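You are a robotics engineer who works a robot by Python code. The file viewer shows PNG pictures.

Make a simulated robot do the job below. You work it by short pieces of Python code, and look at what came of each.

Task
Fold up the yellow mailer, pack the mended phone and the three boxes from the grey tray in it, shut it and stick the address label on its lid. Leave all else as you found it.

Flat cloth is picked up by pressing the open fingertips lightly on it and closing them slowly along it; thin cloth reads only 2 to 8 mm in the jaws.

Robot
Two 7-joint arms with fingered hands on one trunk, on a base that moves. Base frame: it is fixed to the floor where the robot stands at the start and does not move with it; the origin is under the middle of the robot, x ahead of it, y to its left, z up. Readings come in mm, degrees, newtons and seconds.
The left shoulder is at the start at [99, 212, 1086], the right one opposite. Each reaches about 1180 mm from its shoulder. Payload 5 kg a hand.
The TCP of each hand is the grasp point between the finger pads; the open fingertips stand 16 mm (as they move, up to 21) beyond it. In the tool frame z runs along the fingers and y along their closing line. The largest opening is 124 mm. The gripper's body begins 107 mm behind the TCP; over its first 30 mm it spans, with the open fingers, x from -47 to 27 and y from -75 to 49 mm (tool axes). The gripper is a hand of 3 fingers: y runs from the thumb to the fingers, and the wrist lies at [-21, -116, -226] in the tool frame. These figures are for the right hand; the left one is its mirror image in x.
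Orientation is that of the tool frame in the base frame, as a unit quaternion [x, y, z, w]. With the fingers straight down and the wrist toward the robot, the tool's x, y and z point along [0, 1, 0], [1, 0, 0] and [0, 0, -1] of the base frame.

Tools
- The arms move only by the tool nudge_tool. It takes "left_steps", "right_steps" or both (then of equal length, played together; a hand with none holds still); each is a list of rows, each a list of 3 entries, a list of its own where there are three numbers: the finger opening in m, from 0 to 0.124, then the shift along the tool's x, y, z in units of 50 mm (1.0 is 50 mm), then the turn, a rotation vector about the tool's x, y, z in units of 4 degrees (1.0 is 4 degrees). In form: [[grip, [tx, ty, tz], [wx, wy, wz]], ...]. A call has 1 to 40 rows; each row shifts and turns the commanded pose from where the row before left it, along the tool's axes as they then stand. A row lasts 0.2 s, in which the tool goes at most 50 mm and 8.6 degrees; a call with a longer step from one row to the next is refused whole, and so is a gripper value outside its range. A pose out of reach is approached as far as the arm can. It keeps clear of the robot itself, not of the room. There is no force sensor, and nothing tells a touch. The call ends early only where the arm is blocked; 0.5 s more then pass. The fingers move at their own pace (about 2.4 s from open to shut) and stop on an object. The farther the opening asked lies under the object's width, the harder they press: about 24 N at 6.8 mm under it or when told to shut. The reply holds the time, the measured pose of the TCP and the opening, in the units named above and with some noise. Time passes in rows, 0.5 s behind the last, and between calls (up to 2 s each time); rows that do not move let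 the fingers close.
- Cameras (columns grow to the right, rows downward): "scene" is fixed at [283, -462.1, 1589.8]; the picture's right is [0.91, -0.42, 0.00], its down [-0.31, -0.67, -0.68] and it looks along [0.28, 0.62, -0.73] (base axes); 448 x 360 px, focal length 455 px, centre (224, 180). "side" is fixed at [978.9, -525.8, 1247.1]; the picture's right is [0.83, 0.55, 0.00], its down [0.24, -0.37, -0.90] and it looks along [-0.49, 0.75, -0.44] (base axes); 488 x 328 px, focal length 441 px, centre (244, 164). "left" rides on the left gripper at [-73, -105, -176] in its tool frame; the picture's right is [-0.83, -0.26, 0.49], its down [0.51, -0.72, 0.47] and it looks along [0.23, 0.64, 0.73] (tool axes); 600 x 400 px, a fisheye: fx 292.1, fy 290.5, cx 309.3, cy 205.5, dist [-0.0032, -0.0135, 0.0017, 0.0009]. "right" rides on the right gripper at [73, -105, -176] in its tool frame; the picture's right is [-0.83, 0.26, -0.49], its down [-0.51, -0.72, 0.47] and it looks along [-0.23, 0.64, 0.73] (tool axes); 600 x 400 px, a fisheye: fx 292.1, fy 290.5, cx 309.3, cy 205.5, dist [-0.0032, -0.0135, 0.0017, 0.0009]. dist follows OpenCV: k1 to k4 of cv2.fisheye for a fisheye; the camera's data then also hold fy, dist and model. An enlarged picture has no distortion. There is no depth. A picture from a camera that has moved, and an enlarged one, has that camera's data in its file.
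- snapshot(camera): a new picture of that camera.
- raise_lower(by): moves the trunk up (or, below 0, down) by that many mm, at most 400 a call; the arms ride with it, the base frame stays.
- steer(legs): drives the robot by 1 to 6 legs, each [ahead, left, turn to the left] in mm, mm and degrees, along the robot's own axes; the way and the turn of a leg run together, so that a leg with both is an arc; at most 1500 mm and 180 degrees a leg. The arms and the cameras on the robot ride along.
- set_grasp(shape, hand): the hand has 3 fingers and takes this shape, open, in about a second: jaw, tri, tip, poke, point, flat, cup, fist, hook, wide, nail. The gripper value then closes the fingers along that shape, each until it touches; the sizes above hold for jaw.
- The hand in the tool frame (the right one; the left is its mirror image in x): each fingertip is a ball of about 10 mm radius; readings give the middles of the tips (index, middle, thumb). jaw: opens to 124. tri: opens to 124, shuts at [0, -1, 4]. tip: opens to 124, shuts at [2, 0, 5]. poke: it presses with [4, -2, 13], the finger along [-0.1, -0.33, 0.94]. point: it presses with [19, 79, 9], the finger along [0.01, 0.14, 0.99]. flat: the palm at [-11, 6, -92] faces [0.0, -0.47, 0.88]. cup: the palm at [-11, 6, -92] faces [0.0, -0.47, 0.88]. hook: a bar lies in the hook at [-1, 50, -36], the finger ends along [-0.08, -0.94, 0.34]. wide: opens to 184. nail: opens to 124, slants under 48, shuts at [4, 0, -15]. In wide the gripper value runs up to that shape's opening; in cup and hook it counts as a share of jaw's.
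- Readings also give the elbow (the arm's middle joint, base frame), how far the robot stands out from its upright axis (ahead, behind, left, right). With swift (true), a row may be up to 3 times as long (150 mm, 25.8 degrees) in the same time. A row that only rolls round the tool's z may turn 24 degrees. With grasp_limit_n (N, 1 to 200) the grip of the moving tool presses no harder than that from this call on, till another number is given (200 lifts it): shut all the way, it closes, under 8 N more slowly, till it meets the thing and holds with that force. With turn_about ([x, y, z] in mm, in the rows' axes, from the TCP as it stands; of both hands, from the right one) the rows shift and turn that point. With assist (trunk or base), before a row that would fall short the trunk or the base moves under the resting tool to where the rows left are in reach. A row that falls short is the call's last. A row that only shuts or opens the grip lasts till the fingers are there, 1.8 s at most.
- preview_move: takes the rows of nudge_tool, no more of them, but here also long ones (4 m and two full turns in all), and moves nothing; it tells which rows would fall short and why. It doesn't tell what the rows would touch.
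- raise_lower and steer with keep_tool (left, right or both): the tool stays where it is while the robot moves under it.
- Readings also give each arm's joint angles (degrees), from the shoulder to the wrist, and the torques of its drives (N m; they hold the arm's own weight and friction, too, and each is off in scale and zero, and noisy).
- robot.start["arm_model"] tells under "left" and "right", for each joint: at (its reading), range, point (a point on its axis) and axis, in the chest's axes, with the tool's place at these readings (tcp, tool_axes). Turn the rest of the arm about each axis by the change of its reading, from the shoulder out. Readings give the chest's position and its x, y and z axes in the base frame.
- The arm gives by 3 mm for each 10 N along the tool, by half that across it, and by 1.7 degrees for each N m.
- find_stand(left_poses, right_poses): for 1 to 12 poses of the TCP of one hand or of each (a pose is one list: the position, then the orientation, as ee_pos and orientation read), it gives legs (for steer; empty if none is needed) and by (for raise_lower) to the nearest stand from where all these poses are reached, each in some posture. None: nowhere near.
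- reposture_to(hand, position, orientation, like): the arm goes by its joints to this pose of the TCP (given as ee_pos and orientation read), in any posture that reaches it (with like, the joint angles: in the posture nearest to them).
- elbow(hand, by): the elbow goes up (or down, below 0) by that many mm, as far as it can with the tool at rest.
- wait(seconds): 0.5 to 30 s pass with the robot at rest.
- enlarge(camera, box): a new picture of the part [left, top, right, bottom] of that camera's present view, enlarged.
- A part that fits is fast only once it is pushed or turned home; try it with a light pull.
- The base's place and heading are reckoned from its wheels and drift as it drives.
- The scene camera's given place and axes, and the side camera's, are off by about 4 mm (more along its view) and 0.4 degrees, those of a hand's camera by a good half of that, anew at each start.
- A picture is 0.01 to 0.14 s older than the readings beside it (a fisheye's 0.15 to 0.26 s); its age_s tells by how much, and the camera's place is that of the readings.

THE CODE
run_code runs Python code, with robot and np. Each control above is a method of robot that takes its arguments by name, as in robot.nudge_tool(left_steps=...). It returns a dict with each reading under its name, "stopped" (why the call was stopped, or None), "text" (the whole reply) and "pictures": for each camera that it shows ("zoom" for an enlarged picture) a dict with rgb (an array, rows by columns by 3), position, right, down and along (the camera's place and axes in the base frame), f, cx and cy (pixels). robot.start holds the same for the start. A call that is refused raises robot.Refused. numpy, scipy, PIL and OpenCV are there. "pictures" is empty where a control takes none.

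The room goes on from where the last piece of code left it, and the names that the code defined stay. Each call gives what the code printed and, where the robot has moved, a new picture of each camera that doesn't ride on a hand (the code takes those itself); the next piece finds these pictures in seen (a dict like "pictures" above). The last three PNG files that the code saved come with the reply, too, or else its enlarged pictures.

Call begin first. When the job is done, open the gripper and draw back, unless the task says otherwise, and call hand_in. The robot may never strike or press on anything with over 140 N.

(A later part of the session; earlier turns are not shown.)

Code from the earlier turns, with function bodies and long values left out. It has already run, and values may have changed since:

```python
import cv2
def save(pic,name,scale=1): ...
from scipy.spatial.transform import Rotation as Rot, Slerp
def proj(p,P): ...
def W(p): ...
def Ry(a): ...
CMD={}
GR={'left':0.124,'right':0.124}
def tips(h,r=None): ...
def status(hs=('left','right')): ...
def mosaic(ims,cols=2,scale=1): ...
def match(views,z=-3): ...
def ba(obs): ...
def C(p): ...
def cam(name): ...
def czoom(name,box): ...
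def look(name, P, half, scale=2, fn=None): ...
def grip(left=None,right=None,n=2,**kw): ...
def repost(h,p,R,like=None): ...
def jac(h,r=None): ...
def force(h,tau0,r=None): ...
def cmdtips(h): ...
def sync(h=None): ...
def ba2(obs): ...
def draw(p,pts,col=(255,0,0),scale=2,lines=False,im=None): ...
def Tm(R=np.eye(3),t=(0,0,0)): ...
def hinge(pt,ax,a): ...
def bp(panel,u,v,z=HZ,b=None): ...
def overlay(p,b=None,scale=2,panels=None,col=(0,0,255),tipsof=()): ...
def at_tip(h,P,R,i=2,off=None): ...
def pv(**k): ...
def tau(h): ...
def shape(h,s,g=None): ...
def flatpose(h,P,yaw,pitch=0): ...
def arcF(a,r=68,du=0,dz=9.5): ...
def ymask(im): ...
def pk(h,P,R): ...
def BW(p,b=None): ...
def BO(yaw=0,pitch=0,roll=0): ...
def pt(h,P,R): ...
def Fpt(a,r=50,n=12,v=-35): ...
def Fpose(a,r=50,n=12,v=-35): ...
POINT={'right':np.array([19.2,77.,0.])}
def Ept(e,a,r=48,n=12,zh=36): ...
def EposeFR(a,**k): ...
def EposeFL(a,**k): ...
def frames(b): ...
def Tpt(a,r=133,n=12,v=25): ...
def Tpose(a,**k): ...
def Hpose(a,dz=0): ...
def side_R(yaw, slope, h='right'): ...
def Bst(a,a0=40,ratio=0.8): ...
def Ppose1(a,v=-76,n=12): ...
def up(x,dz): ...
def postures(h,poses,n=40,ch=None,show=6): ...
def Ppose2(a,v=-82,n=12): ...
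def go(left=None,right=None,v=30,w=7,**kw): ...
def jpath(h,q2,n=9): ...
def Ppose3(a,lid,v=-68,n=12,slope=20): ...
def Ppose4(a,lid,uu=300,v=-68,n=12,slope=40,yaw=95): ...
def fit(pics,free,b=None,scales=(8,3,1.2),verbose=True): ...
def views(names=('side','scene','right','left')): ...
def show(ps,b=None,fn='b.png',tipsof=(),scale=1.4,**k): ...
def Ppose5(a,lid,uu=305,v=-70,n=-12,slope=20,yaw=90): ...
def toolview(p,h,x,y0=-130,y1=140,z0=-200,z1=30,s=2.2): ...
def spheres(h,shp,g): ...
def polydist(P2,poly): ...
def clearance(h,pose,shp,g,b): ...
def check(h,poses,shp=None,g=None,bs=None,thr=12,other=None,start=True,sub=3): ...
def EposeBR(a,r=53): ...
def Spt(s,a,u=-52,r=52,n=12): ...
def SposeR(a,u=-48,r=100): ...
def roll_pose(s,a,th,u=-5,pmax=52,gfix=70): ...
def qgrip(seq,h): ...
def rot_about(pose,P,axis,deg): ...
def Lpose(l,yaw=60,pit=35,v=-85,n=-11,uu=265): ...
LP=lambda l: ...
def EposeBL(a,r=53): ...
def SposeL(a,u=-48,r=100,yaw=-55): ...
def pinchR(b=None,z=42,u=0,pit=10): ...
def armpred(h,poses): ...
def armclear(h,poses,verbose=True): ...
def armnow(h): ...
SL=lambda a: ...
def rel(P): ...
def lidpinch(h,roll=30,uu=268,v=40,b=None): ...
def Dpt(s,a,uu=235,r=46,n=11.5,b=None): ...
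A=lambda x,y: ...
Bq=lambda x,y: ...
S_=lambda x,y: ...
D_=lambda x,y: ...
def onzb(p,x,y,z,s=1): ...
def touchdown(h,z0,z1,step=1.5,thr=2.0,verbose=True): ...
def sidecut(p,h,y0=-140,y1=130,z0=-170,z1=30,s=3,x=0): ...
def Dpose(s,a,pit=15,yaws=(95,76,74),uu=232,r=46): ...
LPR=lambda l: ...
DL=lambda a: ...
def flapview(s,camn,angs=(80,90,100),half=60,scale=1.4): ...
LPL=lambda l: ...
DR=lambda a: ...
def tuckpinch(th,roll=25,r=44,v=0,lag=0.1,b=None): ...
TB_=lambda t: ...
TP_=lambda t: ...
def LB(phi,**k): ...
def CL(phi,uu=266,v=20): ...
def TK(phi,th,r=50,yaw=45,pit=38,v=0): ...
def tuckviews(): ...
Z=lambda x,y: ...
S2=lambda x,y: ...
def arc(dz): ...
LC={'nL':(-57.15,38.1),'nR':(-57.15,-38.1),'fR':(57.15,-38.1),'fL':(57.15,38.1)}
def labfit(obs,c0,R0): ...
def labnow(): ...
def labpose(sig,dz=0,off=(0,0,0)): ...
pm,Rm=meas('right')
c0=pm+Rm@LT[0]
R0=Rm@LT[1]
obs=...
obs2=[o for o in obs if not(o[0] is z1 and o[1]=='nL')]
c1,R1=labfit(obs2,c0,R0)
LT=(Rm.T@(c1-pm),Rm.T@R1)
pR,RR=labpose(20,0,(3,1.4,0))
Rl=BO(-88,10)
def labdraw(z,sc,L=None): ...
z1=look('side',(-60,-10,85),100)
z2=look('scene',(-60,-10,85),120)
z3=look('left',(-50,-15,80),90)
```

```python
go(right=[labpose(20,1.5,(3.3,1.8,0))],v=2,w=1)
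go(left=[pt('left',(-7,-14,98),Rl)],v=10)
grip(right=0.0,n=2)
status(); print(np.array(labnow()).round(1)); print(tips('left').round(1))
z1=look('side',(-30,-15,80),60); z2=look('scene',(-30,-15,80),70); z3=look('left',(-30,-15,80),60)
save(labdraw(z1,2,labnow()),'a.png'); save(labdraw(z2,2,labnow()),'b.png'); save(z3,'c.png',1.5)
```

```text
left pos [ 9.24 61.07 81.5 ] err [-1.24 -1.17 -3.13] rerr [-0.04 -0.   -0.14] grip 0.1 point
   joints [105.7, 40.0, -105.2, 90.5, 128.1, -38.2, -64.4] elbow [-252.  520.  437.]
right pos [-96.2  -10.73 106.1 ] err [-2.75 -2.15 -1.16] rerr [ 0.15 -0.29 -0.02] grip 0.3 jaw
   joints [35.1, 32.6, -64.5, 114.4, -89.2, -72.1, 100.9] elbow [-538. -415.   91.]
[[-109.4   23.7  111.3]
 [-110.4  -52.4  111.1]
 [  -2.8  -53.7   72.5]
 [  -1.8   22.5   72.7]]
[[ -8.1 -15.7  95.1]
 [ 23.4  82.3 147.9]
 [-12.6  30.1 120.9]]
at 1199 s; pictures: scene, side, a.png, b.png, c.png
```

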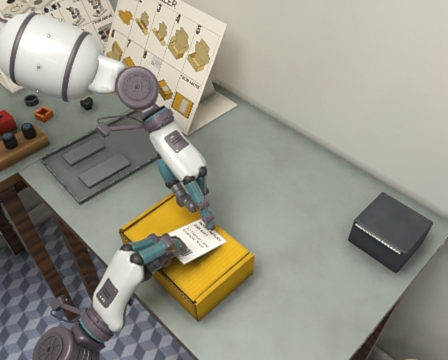

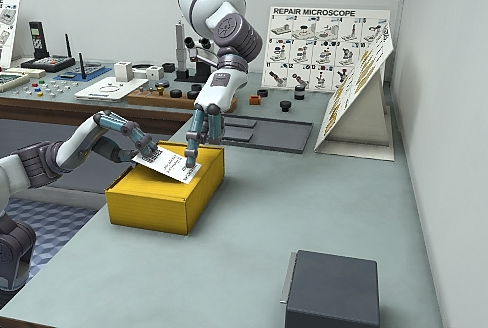

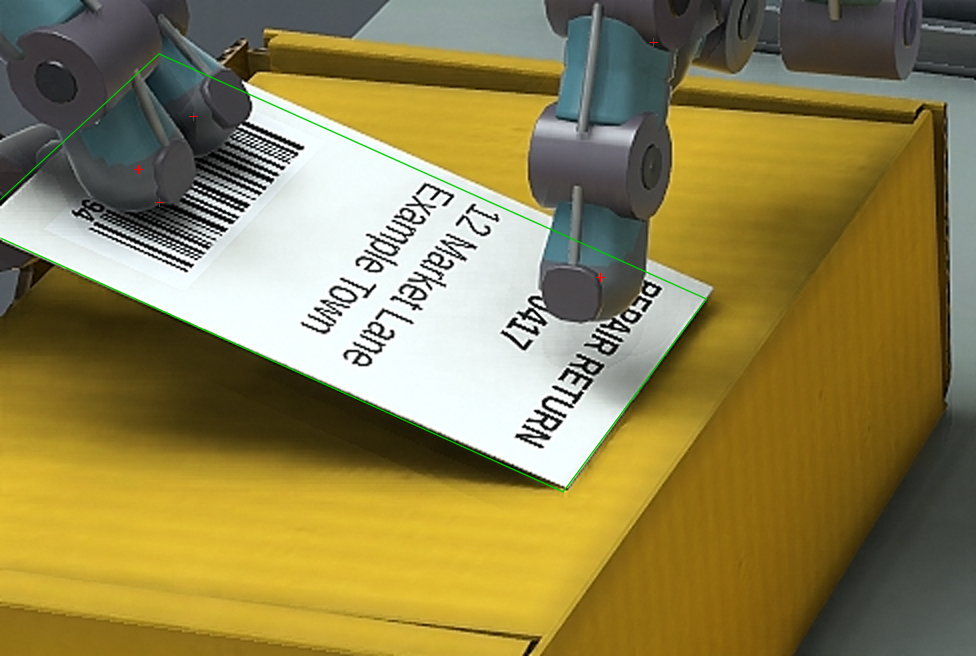

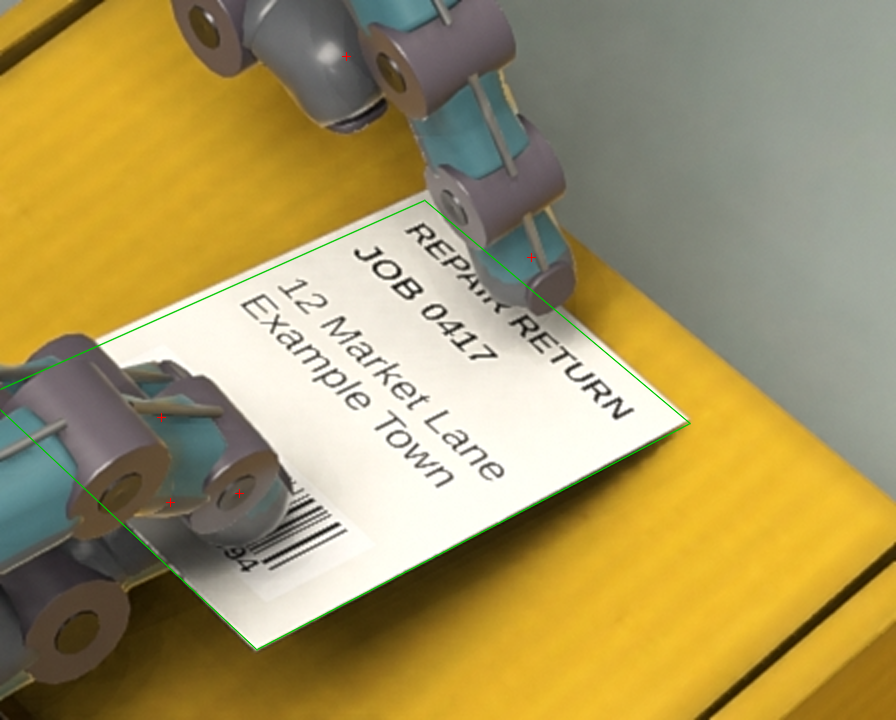

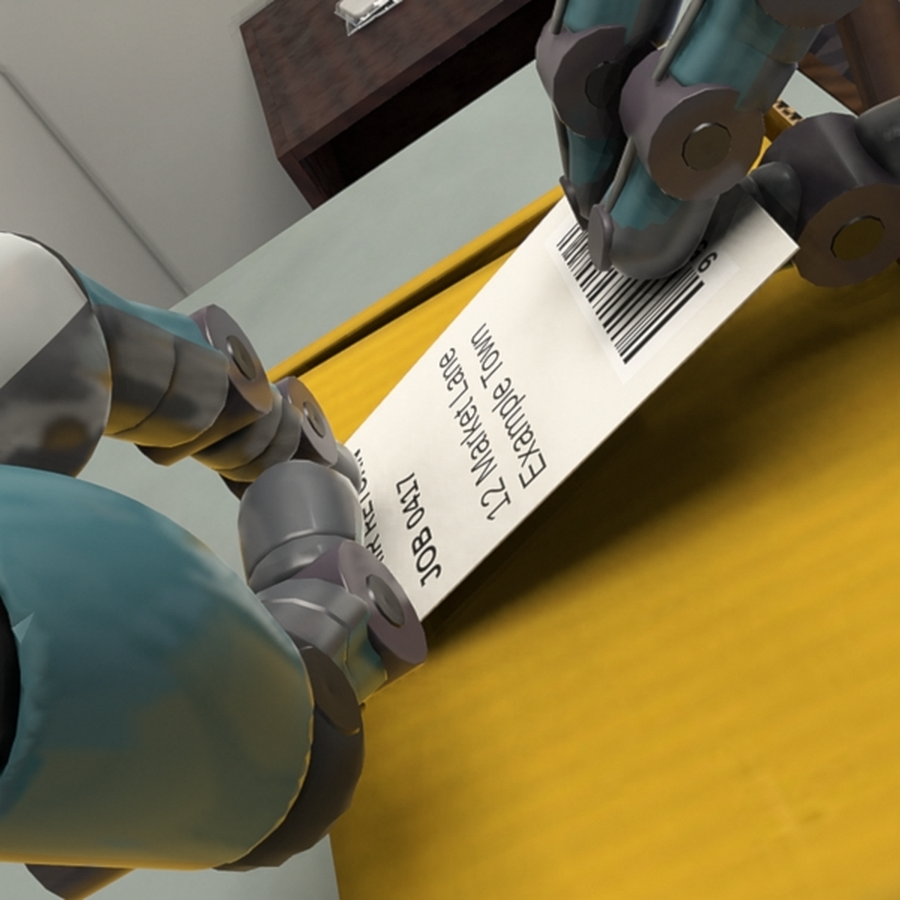

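```python
print(touchdown('left',79,70.5,step=1.2,thr=2.0))
print(tips('left').round(1)); status()
z1=look('side',(-30,-15,80),60); z2=look('scene',(-30,-15,80),70)
save(labdraw(z1,2,labnow()),'a.png'); save(labdraw(z2,2,labnow()),'b.png')
```

```text
77.8 meas 75.3 de -0.4 f [-1.5  1.3  1.6]
76.6 meas 73.4 de -1.1 f [-0.9  0.6  0.1]
75.4 meas 73.2 de -0.1 f [-0.9  0.4  0. ]
74.2 meas 71.7 de -0.4 f [-0.8  0.3  0.8]
73.0 meas 71.1 de 0.2 f [-1.2  0.9  1.5]
71.8 meas 70.2 de 0.5 f [-1.3  1.   2.8]
True
[[ -8.1 -14.9  84. ]
 [ 23.4  83.1 136.5]
 [-12.7  31.  109.7]]
left pos [ 9.19 61.83 70.2 ] err [-1.28 -0.41 -1.6 ] rerr [-0.15  0.02 -0.14] grip 0.1 point
   joints [104.3, 39.8, -104.6, 89.8, 128.0, -38.1, -65.3] elbow [-253.  522.  430.]
right pos [-96.29 -10.69 106.  ] err [-2.85 -2.12 -1.26] rerr [ 0.11 -0.23  0.04] grip 0.3 jaw
   joints [35.1, 32.7, -64.5, 114.4, -89.2, -72.1, 100.9] elbow [-538. -415.   91.]
at 1203 s; pictures: scene, side, a.png, b.png
```

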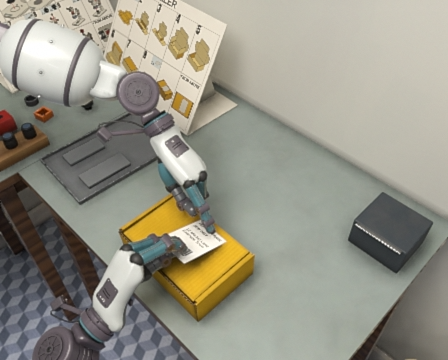

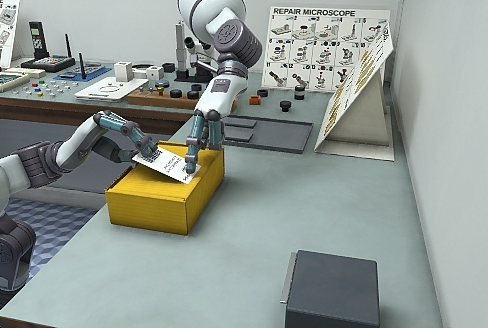

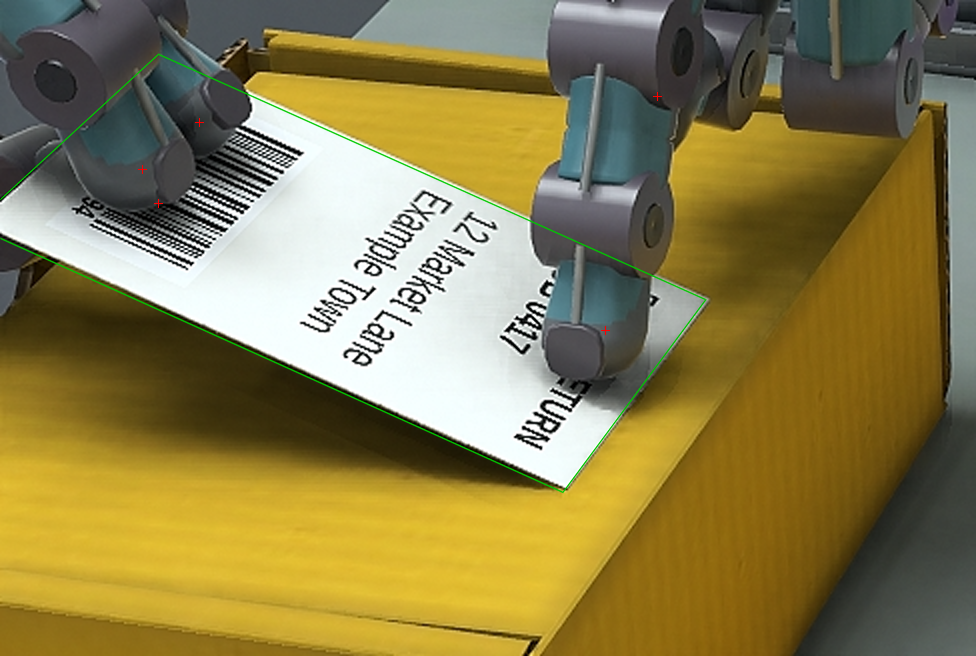

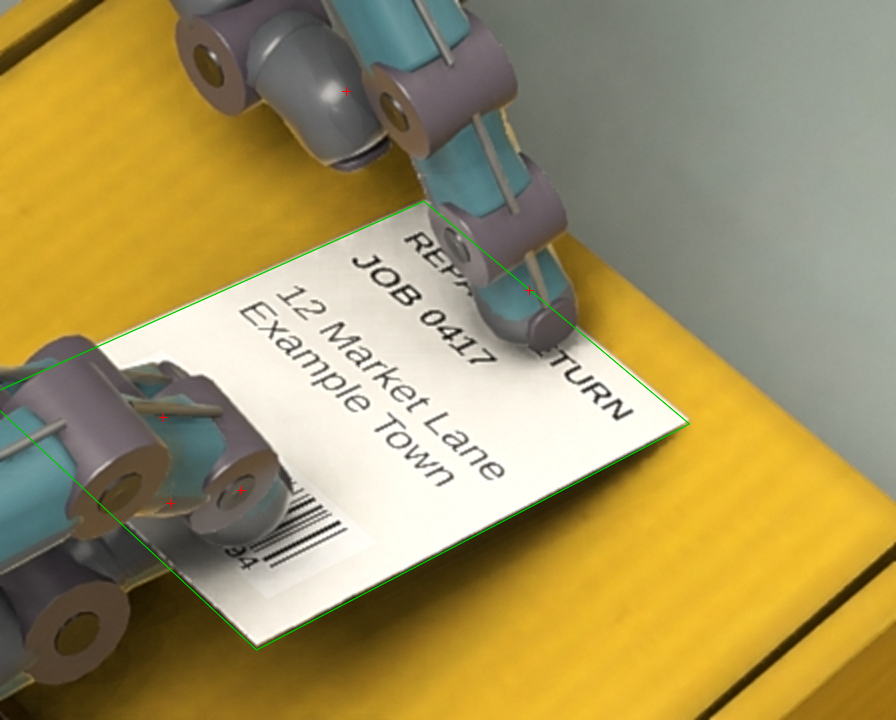

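```python
p,R=CMD['right']
n=Ry(20)@np.array([0,0,1.]); d=Ry(20)@np.array([1.,0,0]); print(n,d)
p1=p+n*4
check('right',[(p1,R,0.010),(p1-d*12,R),(p1-d*35,R),(p1-d*35+[-40,0,15],R)],thr=15); pv(right=[(p1,R,0.010),(p1-d*35,R),(p1-d*35+[-40,0,15],R)])
go(right=[(p1,R,0.010)],v=2); grip(right=0.010,n=2)
go(right=[(p1-d*8,R)],v=2)
status(('right',)); print(tips('right').round(1))
z1=look('side',(-60,-15,85),75); z2=look('scene',(-60,-15,85),90)
save(z1,'a.png',2); save(z2,'b.png',2)
```

```text
[0.34 0.   0.94] [ 0.94  0.   -0.34]
right clearances <15: {'F': (8.7, 'thb1', 0), 'lid': (15.0, 'thb1', 0), 'tuck': (15.0, 'thb1', 0)}
every row is in reach
right pos [-102.04  -11.59  111.9 ] err [-2.44 -3.02 -1.85] rerr [ 0.18 -0.19  0.09] grip 8.4 jaw
   joints [34.7, 32.9, -64.4, 115.7, -89.1, -72.1, 99.9] elbow [-540. -413.   91.]
[[ -92.9   -5.   122. ]
 [ -95.   -28.1  123.2]
 [-103.1  -12.9   97.5]]
at 1206 s; pictures: scene, side, a.png, b.png
```

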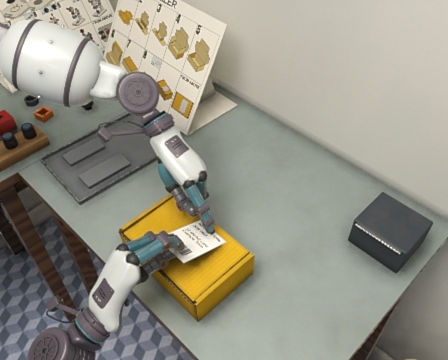

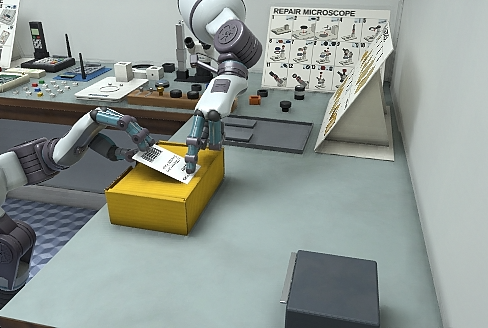

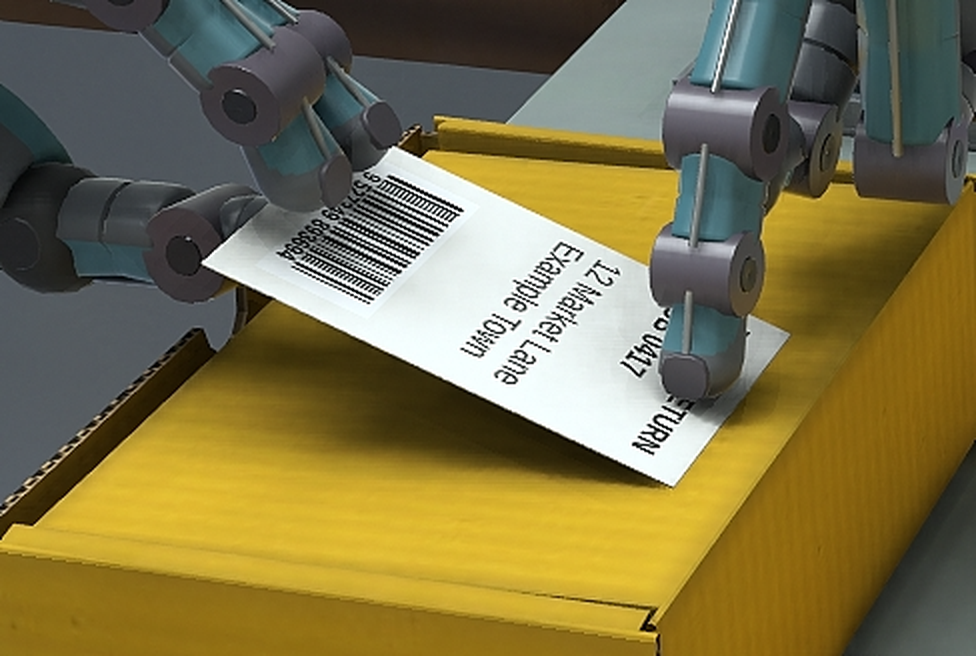

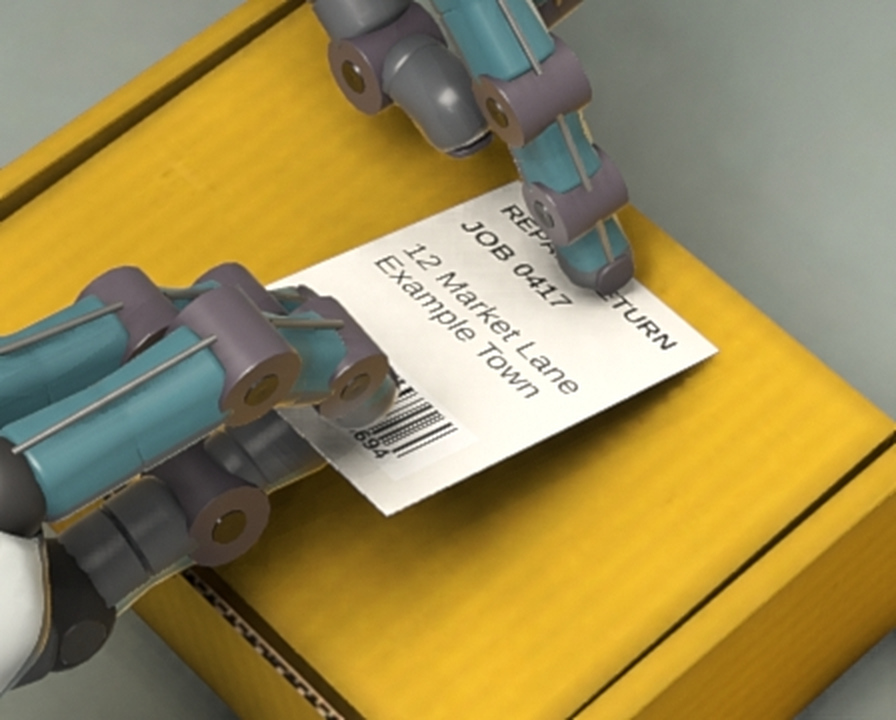

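```python
go(right=[(p1-d*16,R),(p1-d*16+[-10,0,0],R),(p1-d*16+[-24,0,2],R)],v=1.5)
status(('right',)); print(tips('right').round(1))
z1=look('side',(-60,-15,85),90); z2=look('scene',(-60,-15,85),110)
save(z1,'a.png',2); save(z2,'b.png',2)
```

```text
right pos [-134.82  -11.95  116.3 ] err [-3.71 -3.38 -2.19] rerr [ 0.18 -0.19  0.09] grip 12.0 jaw
   joints [32.5, 34.0, -65.8, 118.5, -91.0, -73.9, 98.9] elbow [-554. -424.   92.]
[[-125.7   -4.4  129.1]
 [-127.7  -28.8  127.2]
 [-136.   -10.8   99.8]]
at 1211 s; pictures: scene, side, a.png, b.png
```

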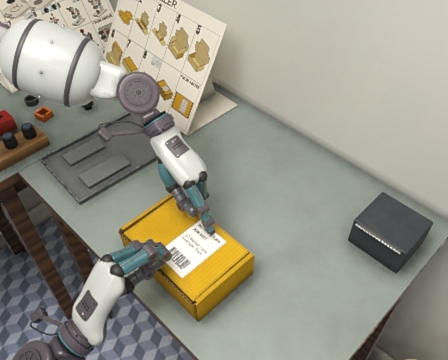

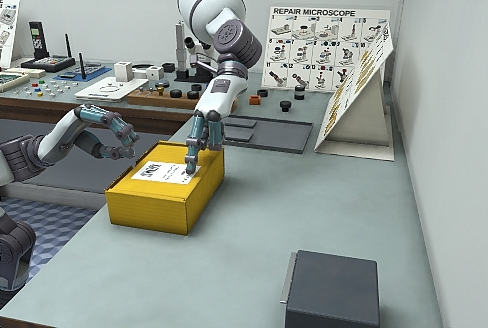

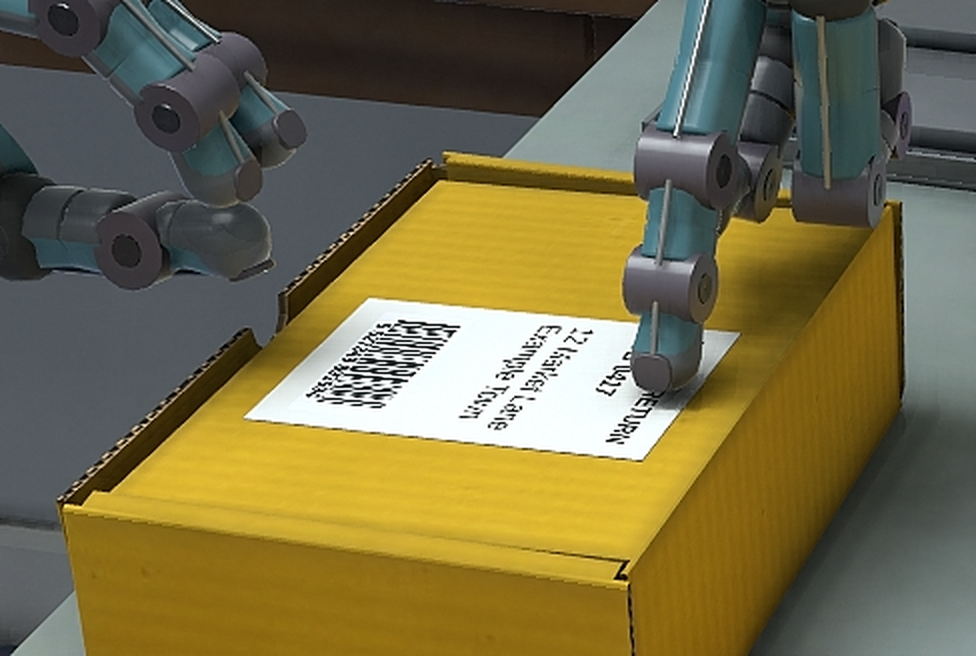

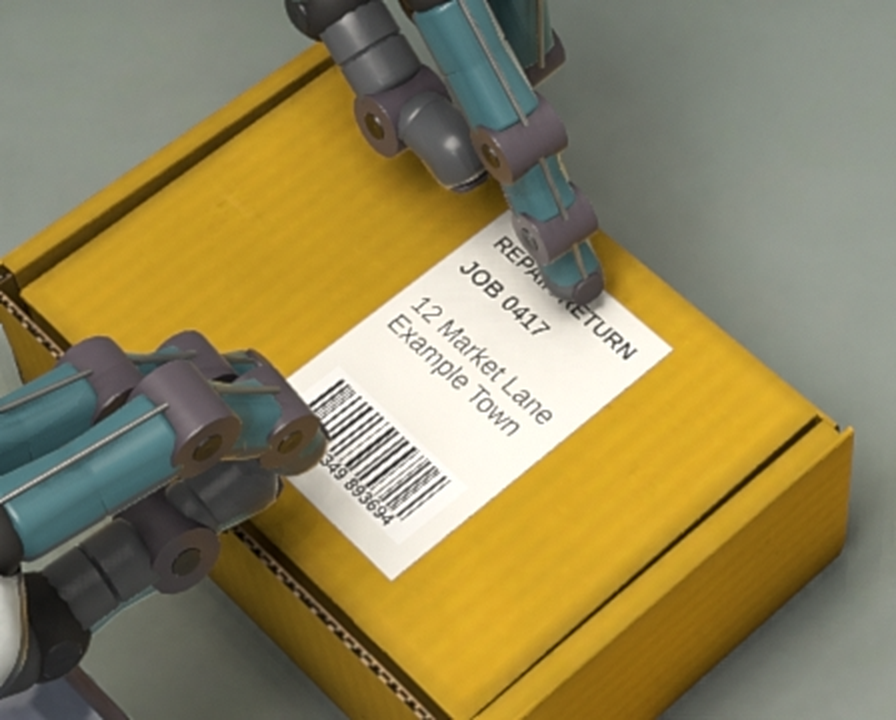

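```python
pr,Rr=CMD['right']
path=[(pr+[-25,0,25],Rr),(pr+[-40,-170,70],Rr)]
check('right',path,thr=25); armclear('right',path); ok=pv(right=path)
if ok: go(right=path,v=20)
go(left=[pt('left',(-7,-14,100),Rl),pt('left',(-7,70,140),Rl)],v=15)
z1=look('side',(-60,-15,70),80); z2=look('scene',(-60,-15,70),110); z3=look('left',(-60,-15,70),100)
save(z1,'a.png',2); save(z2,'b.png',2); save(z3,'c.png',1.5)
```

```text
right clearances <25: {}
right arm clearance (156, 'table', 1, 0) joint margin 10 end q [ 27.  59. -59. 134. -85. -76. 107.] elbow [-601. -577.  230.]
every row is in reach
at 1215 s; pictures: scene, side, a.png, b.png, c.png
```

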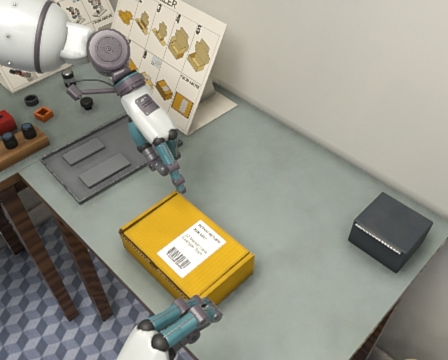

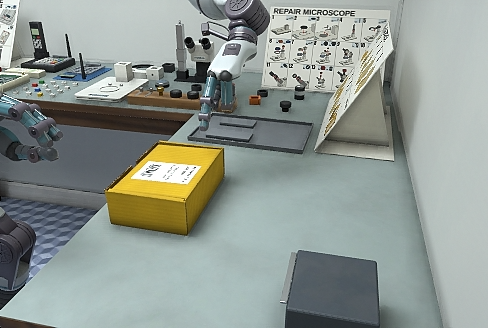

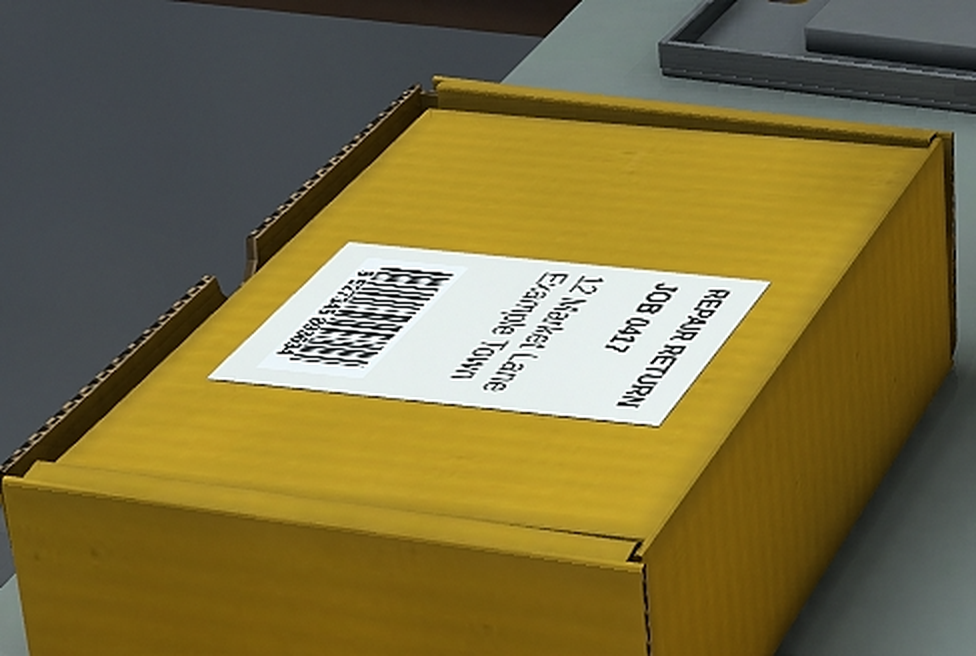

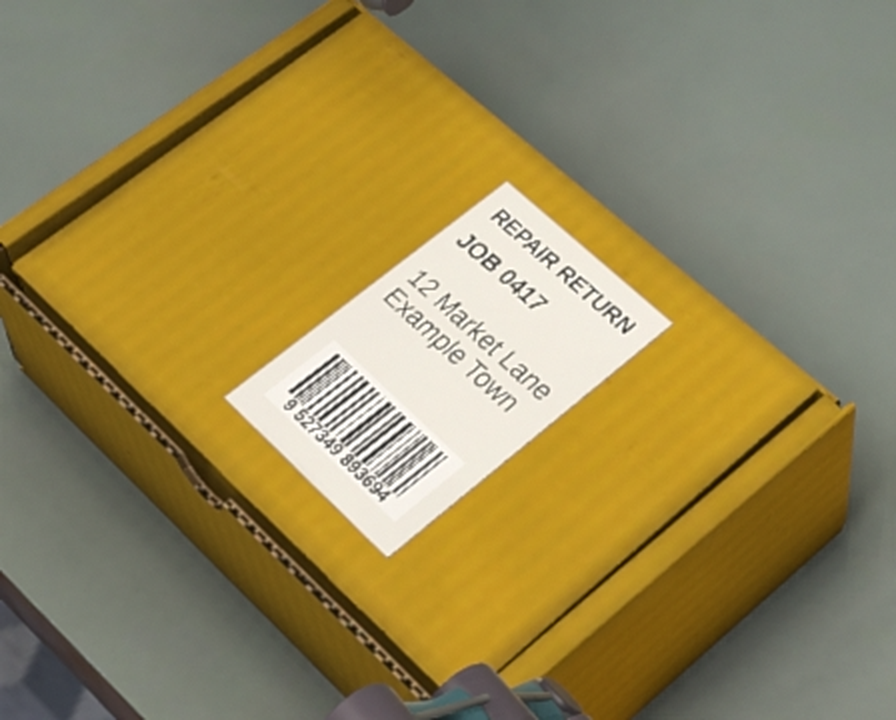

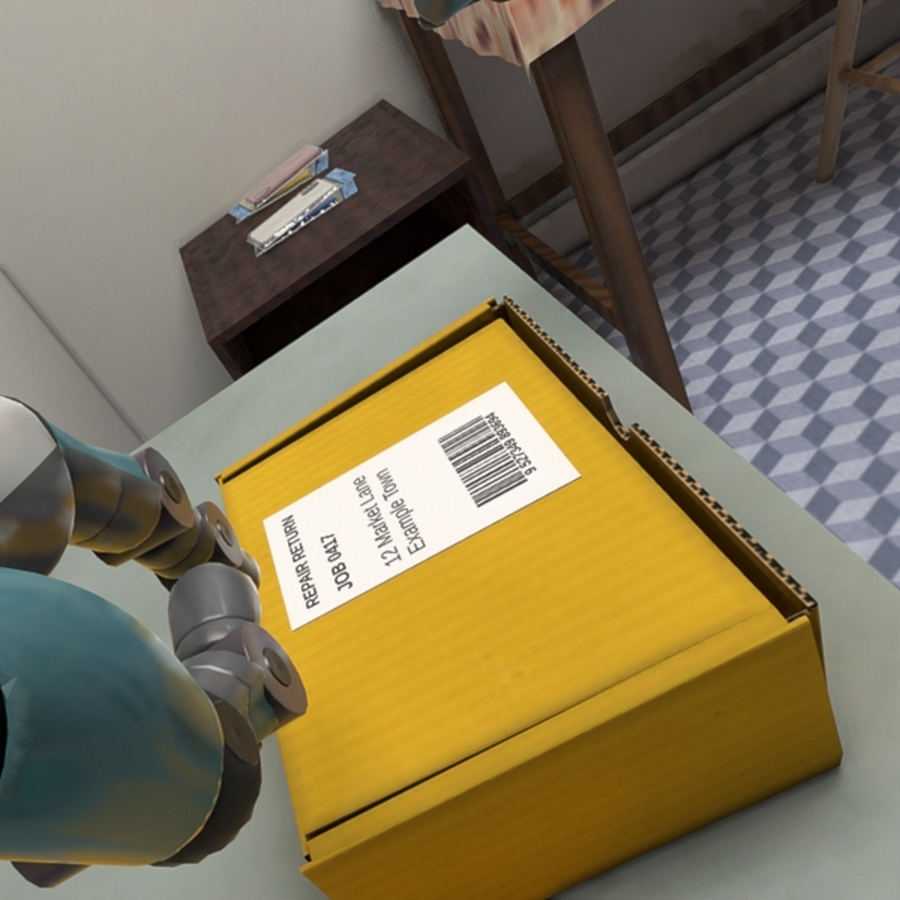

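```python
obs=[(z1,'nR',208/2,378/2),(z1,'fR',659/2,426/2),(z1,'fL',770/2,281/2),(z1,'nL',349/2,242/2),(z2,'fL',507/2,182/2),(z2,'fR',672/2,323/2),(z2,'nR',388/2,556/2),(z2,'nL',225/2,398/2)]
cL,RLab=labfit(obs,np.array([-60,-15,69.]),np.eye(3)); print(cL.round(1),Rot.from_matrix(RLab).as_euler('ZYX',degrees=True).round(1))
print(np.array([cL+RLab@np.r_[LC[k],0] for k in LC]).round(1))
r=robot.enlarge(camera='scene',box=[125,45,215,135]); save(r['pictures']['zoom'],'a.png',2)
r=robot.enlarge(camera='scene',box=[95,0,235,135]); save(r['pictures']['zoom'],'b.png',2)
```

```text
res px 1.1
[-59.5 -13.9  70.8] [-1.3 -1.8 -0.4]
[[-115.7   25.5   68.8]
 [-117.5  -50.7   69.3]
 [  -3.2  -53.3   72.9]
 [  -1.5   22.9   72.3]]
at 1215 s; pictures: a.png, b.png
```

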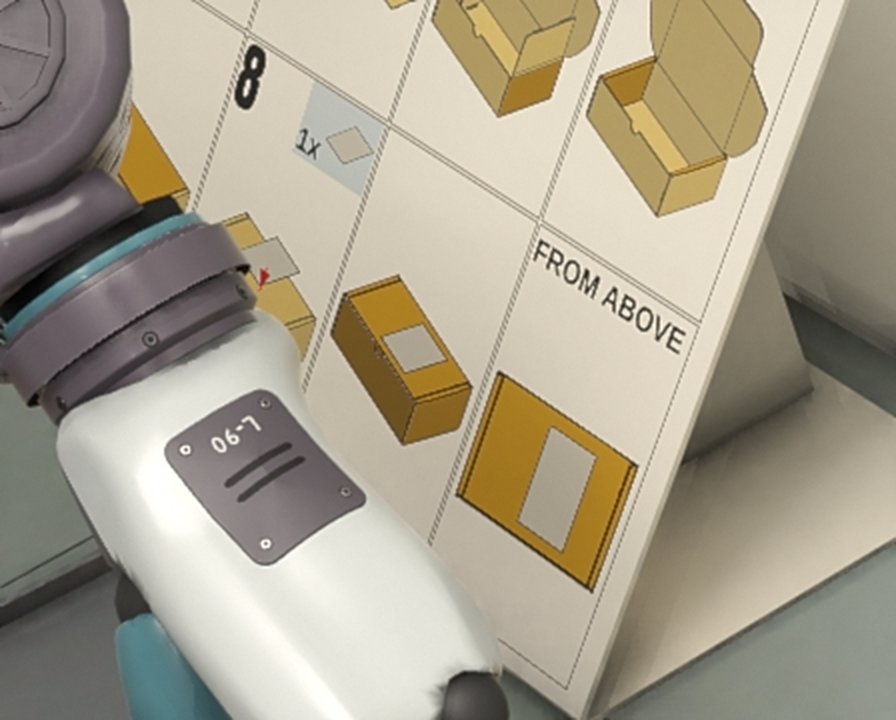

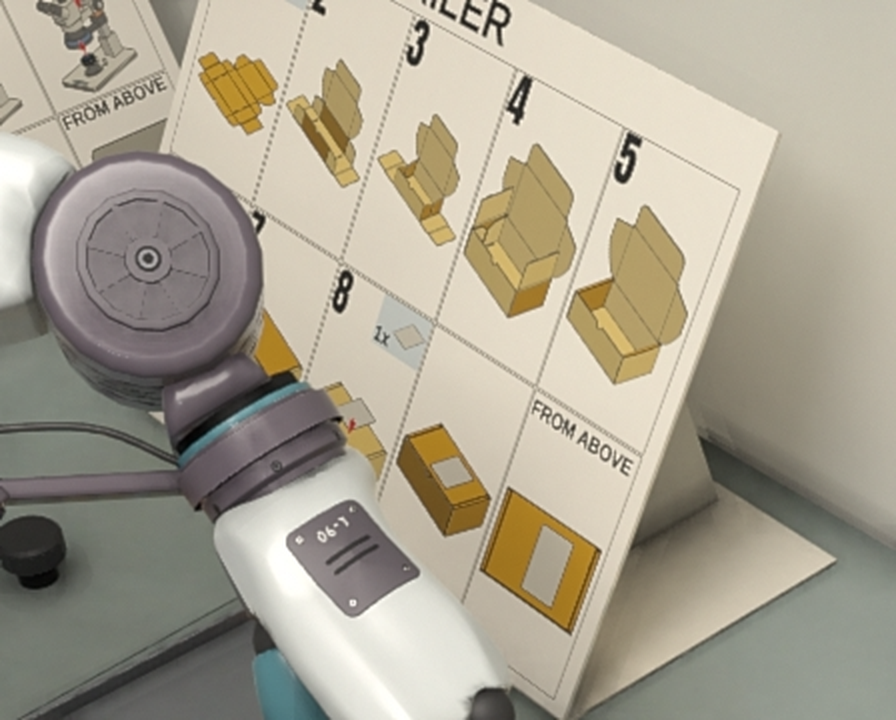

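```python
def press(u,v,F=8,zmin=73,hold=3,verbose=True):
    zs=70.8+(u+59.5)*0.032
    path=[pt('left',(u+1,v+1,zs+26),Rl),pt('left',(u+1,v+1,zs+16.5),Rl)]
    check('left',[pt('left',(u+1,v+1,zs+13),Rl)],start=False,thr=12)
    go(left=path[:1],v=20); go(left=path[1:],v=5); grip(left=GR['left'],n=1)
    t0=tau('left'); z=zs+16.5
    while True:
        z-=1.2; go(left=[pt('left',(u+1,v+1,z),Rl)],v=3)
        f=force('left',t0); tz=tips('left')[0]
        if verbose: print(round(z,1),tz.round(1),f.round(1))
        if f[2]>F or z<zs+zmin-70: break
    grip(left=GR['left'],n=hold); print('held',(u,v),tips('left')[0].round(1),force('left',t0).round(1))
press(-59.5,-14,F=8,zmin=74)
z1=look('side',(-60,-15,70),100); z2=look('scene',(-60,-15,70),120)
save(z1,'a.png',2); save(z2,'b.png',2)
```

```text
left clearances <12: {'lid': (5.1, 'idxtip', 0)}
86.1 [-59.5 -13.   82.5] [-0.4  0.2  0.1]
84.9 [-60.2 -14.5  82. ] [ 0.5 -0.6 -0.4]
83.7 [-59.2 -15.4  79.8] [ 0.8 -0.1  0.1]
82.5 [-59.6 -14.5  79.9] [ 0.3 -0.1  0.2]
81.3 [-59.4 -16.   79. ] [ 0.2 -0.7  1.6]
80.1 [-59.5 -15.8  78.7] [ 0.4 -0.5  2.1]
78.9 [-59.5 -15.8  78.7] [-0.1 -0.2  3.1]
77.7 [-59.3 -14.5  76.1] [ 0.7 -0.7  3. ]
76.5 [-59.4 -15.3  76.4] [ 0.8 -0.6  4.5]
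75.3 [-59.9 -15.5  77.1] [ 0.4 -0.6  6.3]
74.1 [-60.9 -15.4  76.1] [-0.2  0.7  8.5]
held (-59.5, -14) [-60.6 -15.3  76.6] [0.2 0.6 7.4]
at 1224 s; pictures: scene, side, a.png, b.png
```

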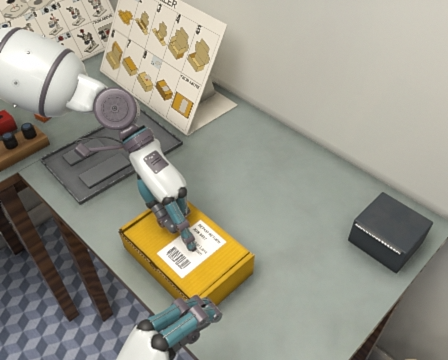

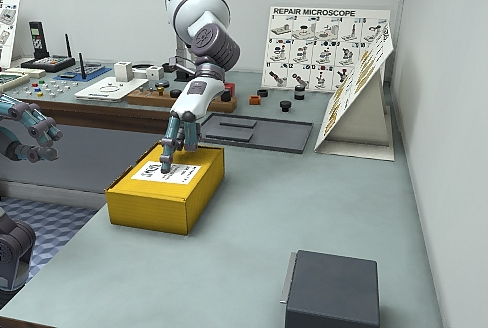

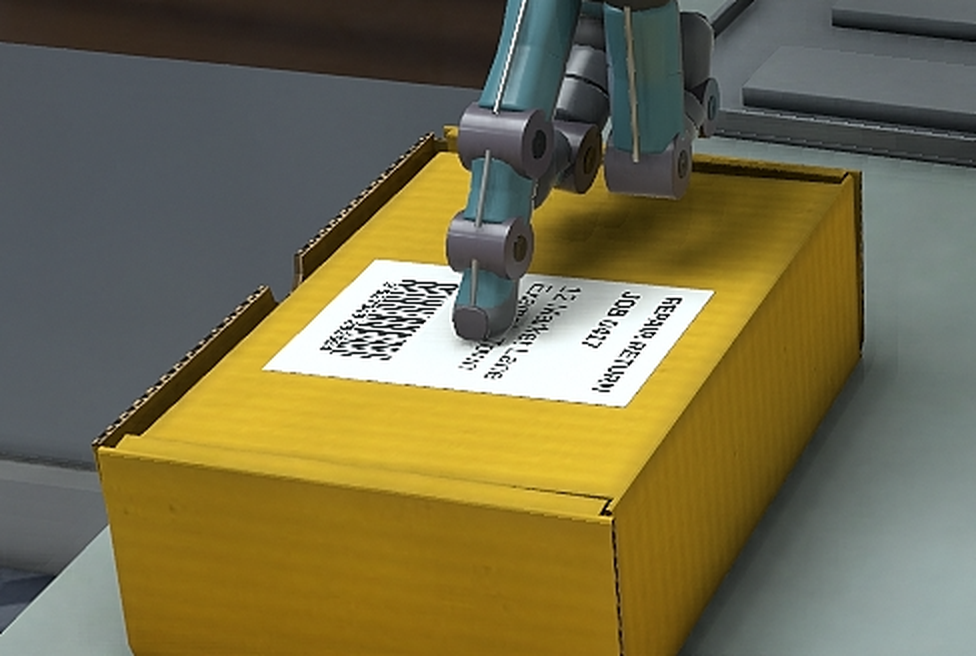

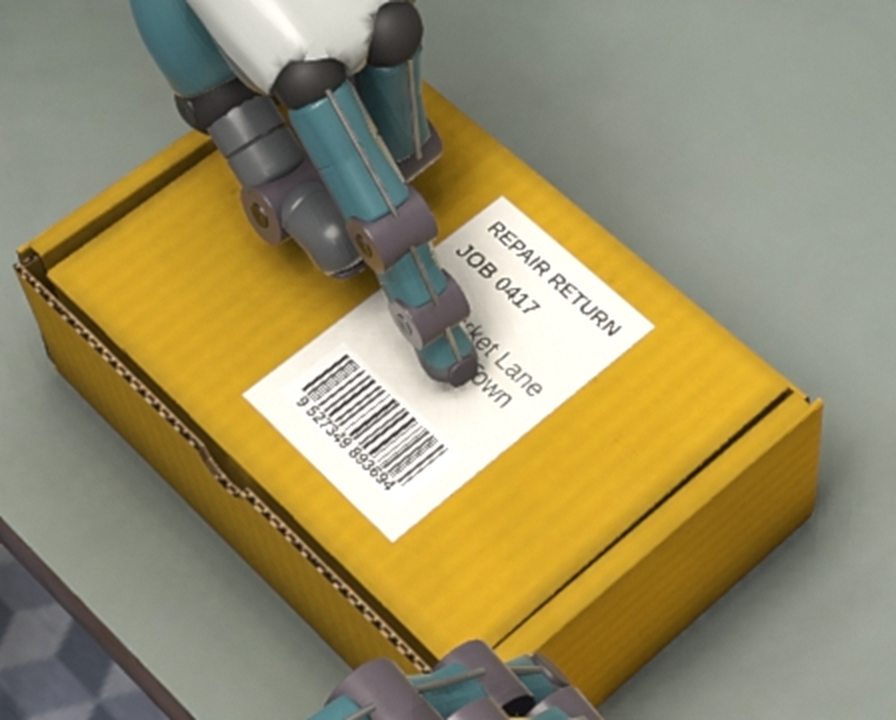

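```python
def lift():
    p,R=CMD['left']; go(left=[(p+[0,0,22],R)],v=8)
def LP(a,b): return (cL+RLab@np.array([a,b,0]))[:2]
lift()
for a,b in ((45,26),(45,0),(45,-26),(0,-26),(-45,-26),(-45,0),(-45,26),(0,26)):
    u,v=LP(a,b); press(round(u,1),round(v,1),F=7,zmin=73,verbose=False); lift()
go(left=[pt('left',(-40,70,140),Rl)],v=15)
z1=look('side',(-60,-15,70),80); z2=look('scene',(-60,-15,70),110); z3=look('left',(-60,-15,70),100)
save(z1,'a.png',2); save(z2,'b.png',2); save(z3,'c.png',1.5)
```

```text
left clearances <12: {'lid': (4.6, 'idxtip', 0)}
held (np.float64(-13.9), np.float64(11.1)) [-14.5   9.5  77.7] [-0.6  0.4  6.5]
left clearances <12: {'lid': (4.6, 'idxtip', 0)}
held (np.float64(-14.5), np.float64(-14.9)) [-12.6 -17.4  76.1] [-0.1 -0.7  6.2]
left clearances <12: {'lid': (4.5, 'idxtip', 0)}
held (np.float64(-15.1), np.float64(-40.9)) [-14.7 -43.6  78.4] [-1.2  2.3  7.2]
left clearances <12: {'lid': (5.1, 'idxtip', 0)}
held (np.float64(-60.1), np.float64(-39.9)) [-61.  -42.9  78.1] [ 0.7 -0.5  8.7]
left clearances <12: {'lid': (5.6, 'idxtip', 0)}
held (np.float64(-105.0), np.float64(-38.9)) [-103.9  -42.9   74.2] [-0.5  0.4  6.8]
left clearances <12: {'lid': (5.6, 'idxtip', 0)}
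held (np.float64(-104.5), np.float64(-12.9)) [-103.7  -17.    74.4] [-0.8 -0.3  9.1]
left clearances <12: {'lid': (5.6, 'idxtip', 0)}
held (np.float64(-103.9), np.float64(13.1)) [-103.5   11.2   75.3] [0.3 1.6 8.1]
left clearances <12: {'lid': (5.1, 'idxtip', 0)}
held (np.float64(-58.9), np.float64(12.1)) [-57.6   9.1  76.4] [1.  1.3 8.9]
at 1298 s; pictures: scene, side, a.png, b.png, c.png
```

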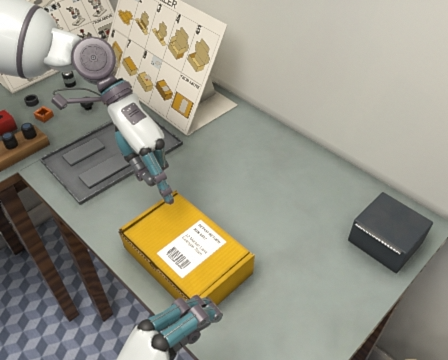

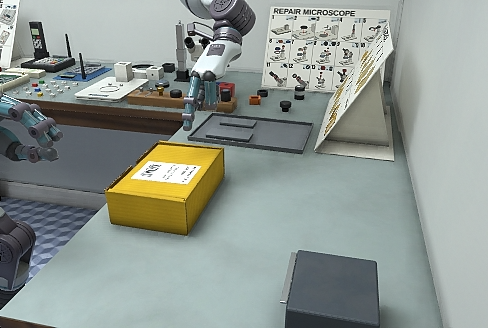

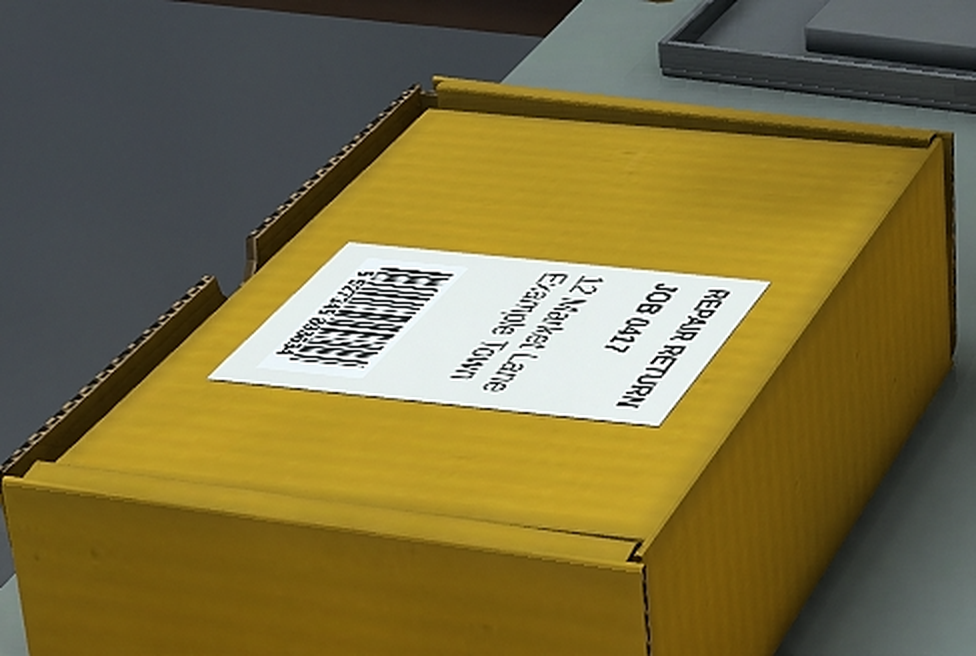

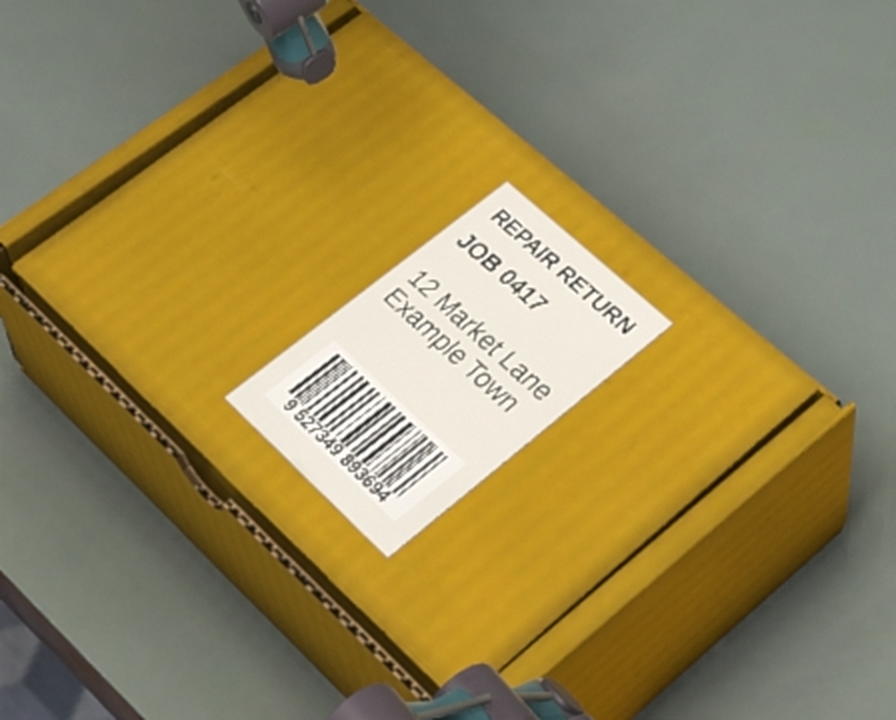

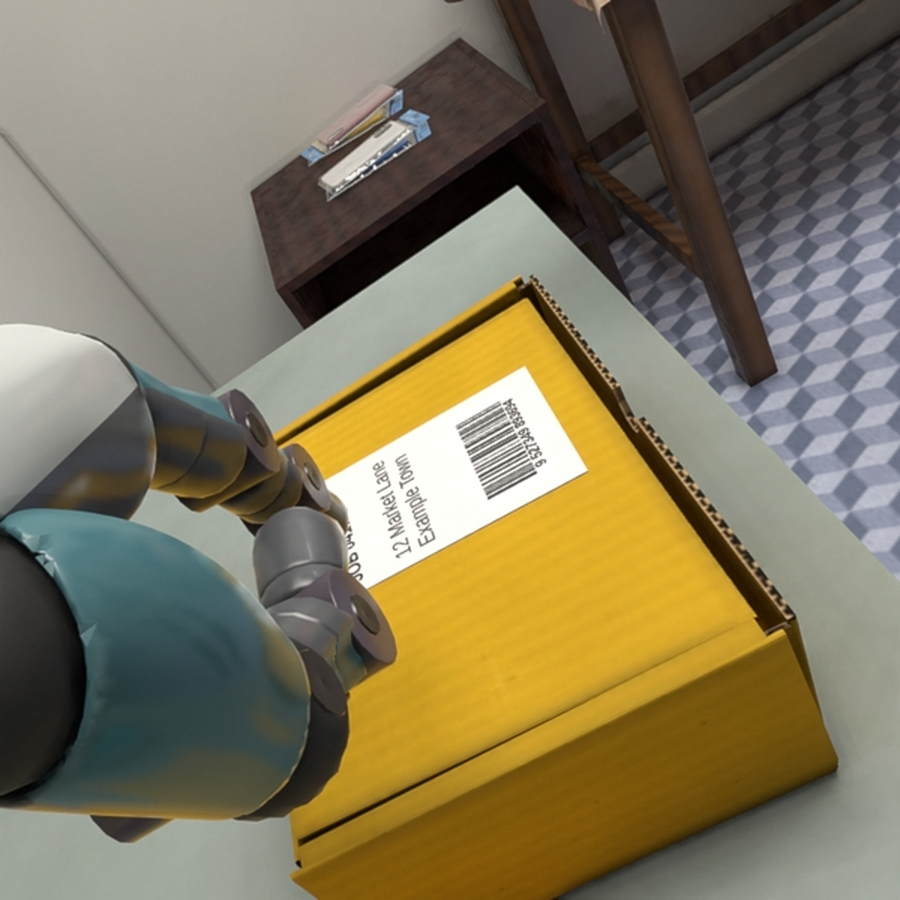

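```python
za=look('scene',(-60,-15,70),110)
press(-59.5,-14,F=1.8,zmin=78,verbose=True,hold=1)
p,R=CMD['left']; t0=tau('left')
for k in range(1,6):
    go(left=[(p+[0,-2.0*k,0],R)],v=2); print(tips('left')[0].round(1),force('left',t0).round(1))
zb=look('scene',(-60,-15,70),110)
lift(); go(left=[pt('left',(-40,70,140),Rl)],v=15)
zc=look('scene',(-60,-15,70),110)
def white(z): 
    im=z['rgb'].astype(float); m=(im[...,2]>150)&(im[...,0]>180); 
    cs,_=cv2.findContours(m.astype(np.uint8),cv2.RETR_EXTERNAL,cv2.CHAIN_APPROX_NONE); c=max(cs,key=cv2.contourArea); M=cv2.moments(c); return round(M['m10']/M['m00'],2),round(M['m01']/M['m00'],2),M['m00']
print(white(za),white(zc))
save(mosaic([za,zb,zc,np.clip(np.abs(za['rgb'].astype(int)-zc['rgb'])*3,0,255).astype(np.uint8)]),'a.png',1.4)
```

```text
left clearances <12: {'lid': (5.1, 'idxtip', 0)}
86.1 [-59.2 -17.   82.5] [-0.7  1.6  1.5]
84.9 [-58.3 -17.3  80. ] [-0.8  1.3  0.5]
83.7 [-59.  -18.1  78.3] [-0.5  1.2  0.9]
82.5 [-59.4 -16.5  78.9] [-0.3  1.5  1.6]
81.3 [-60.4 -16.2  77.9] [0.2 0.  2.3]
held (-59.5, -14) [-60.5 -16.6  77.4] [ 0.4 -0.5  2.3]
[-59.1 -17.6  79. ] [-0.8  2.4  1.4]
[-60.8 -20.7  77.3] [0.2 2.  0.7]
[-61.1 -24.9  76.8] [-1.2  2.2 -0.2]
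[-60.3 -24.   76.4] [-0.3  1.9  1.7]
[-60.7 -26.4  76.2] [-1.   2.4  1.8]
(223.13, 182.84, 19744.0) (223.14, 182.85, 19745.0)
at 1310 s; pictures: scene, side, a.png
```

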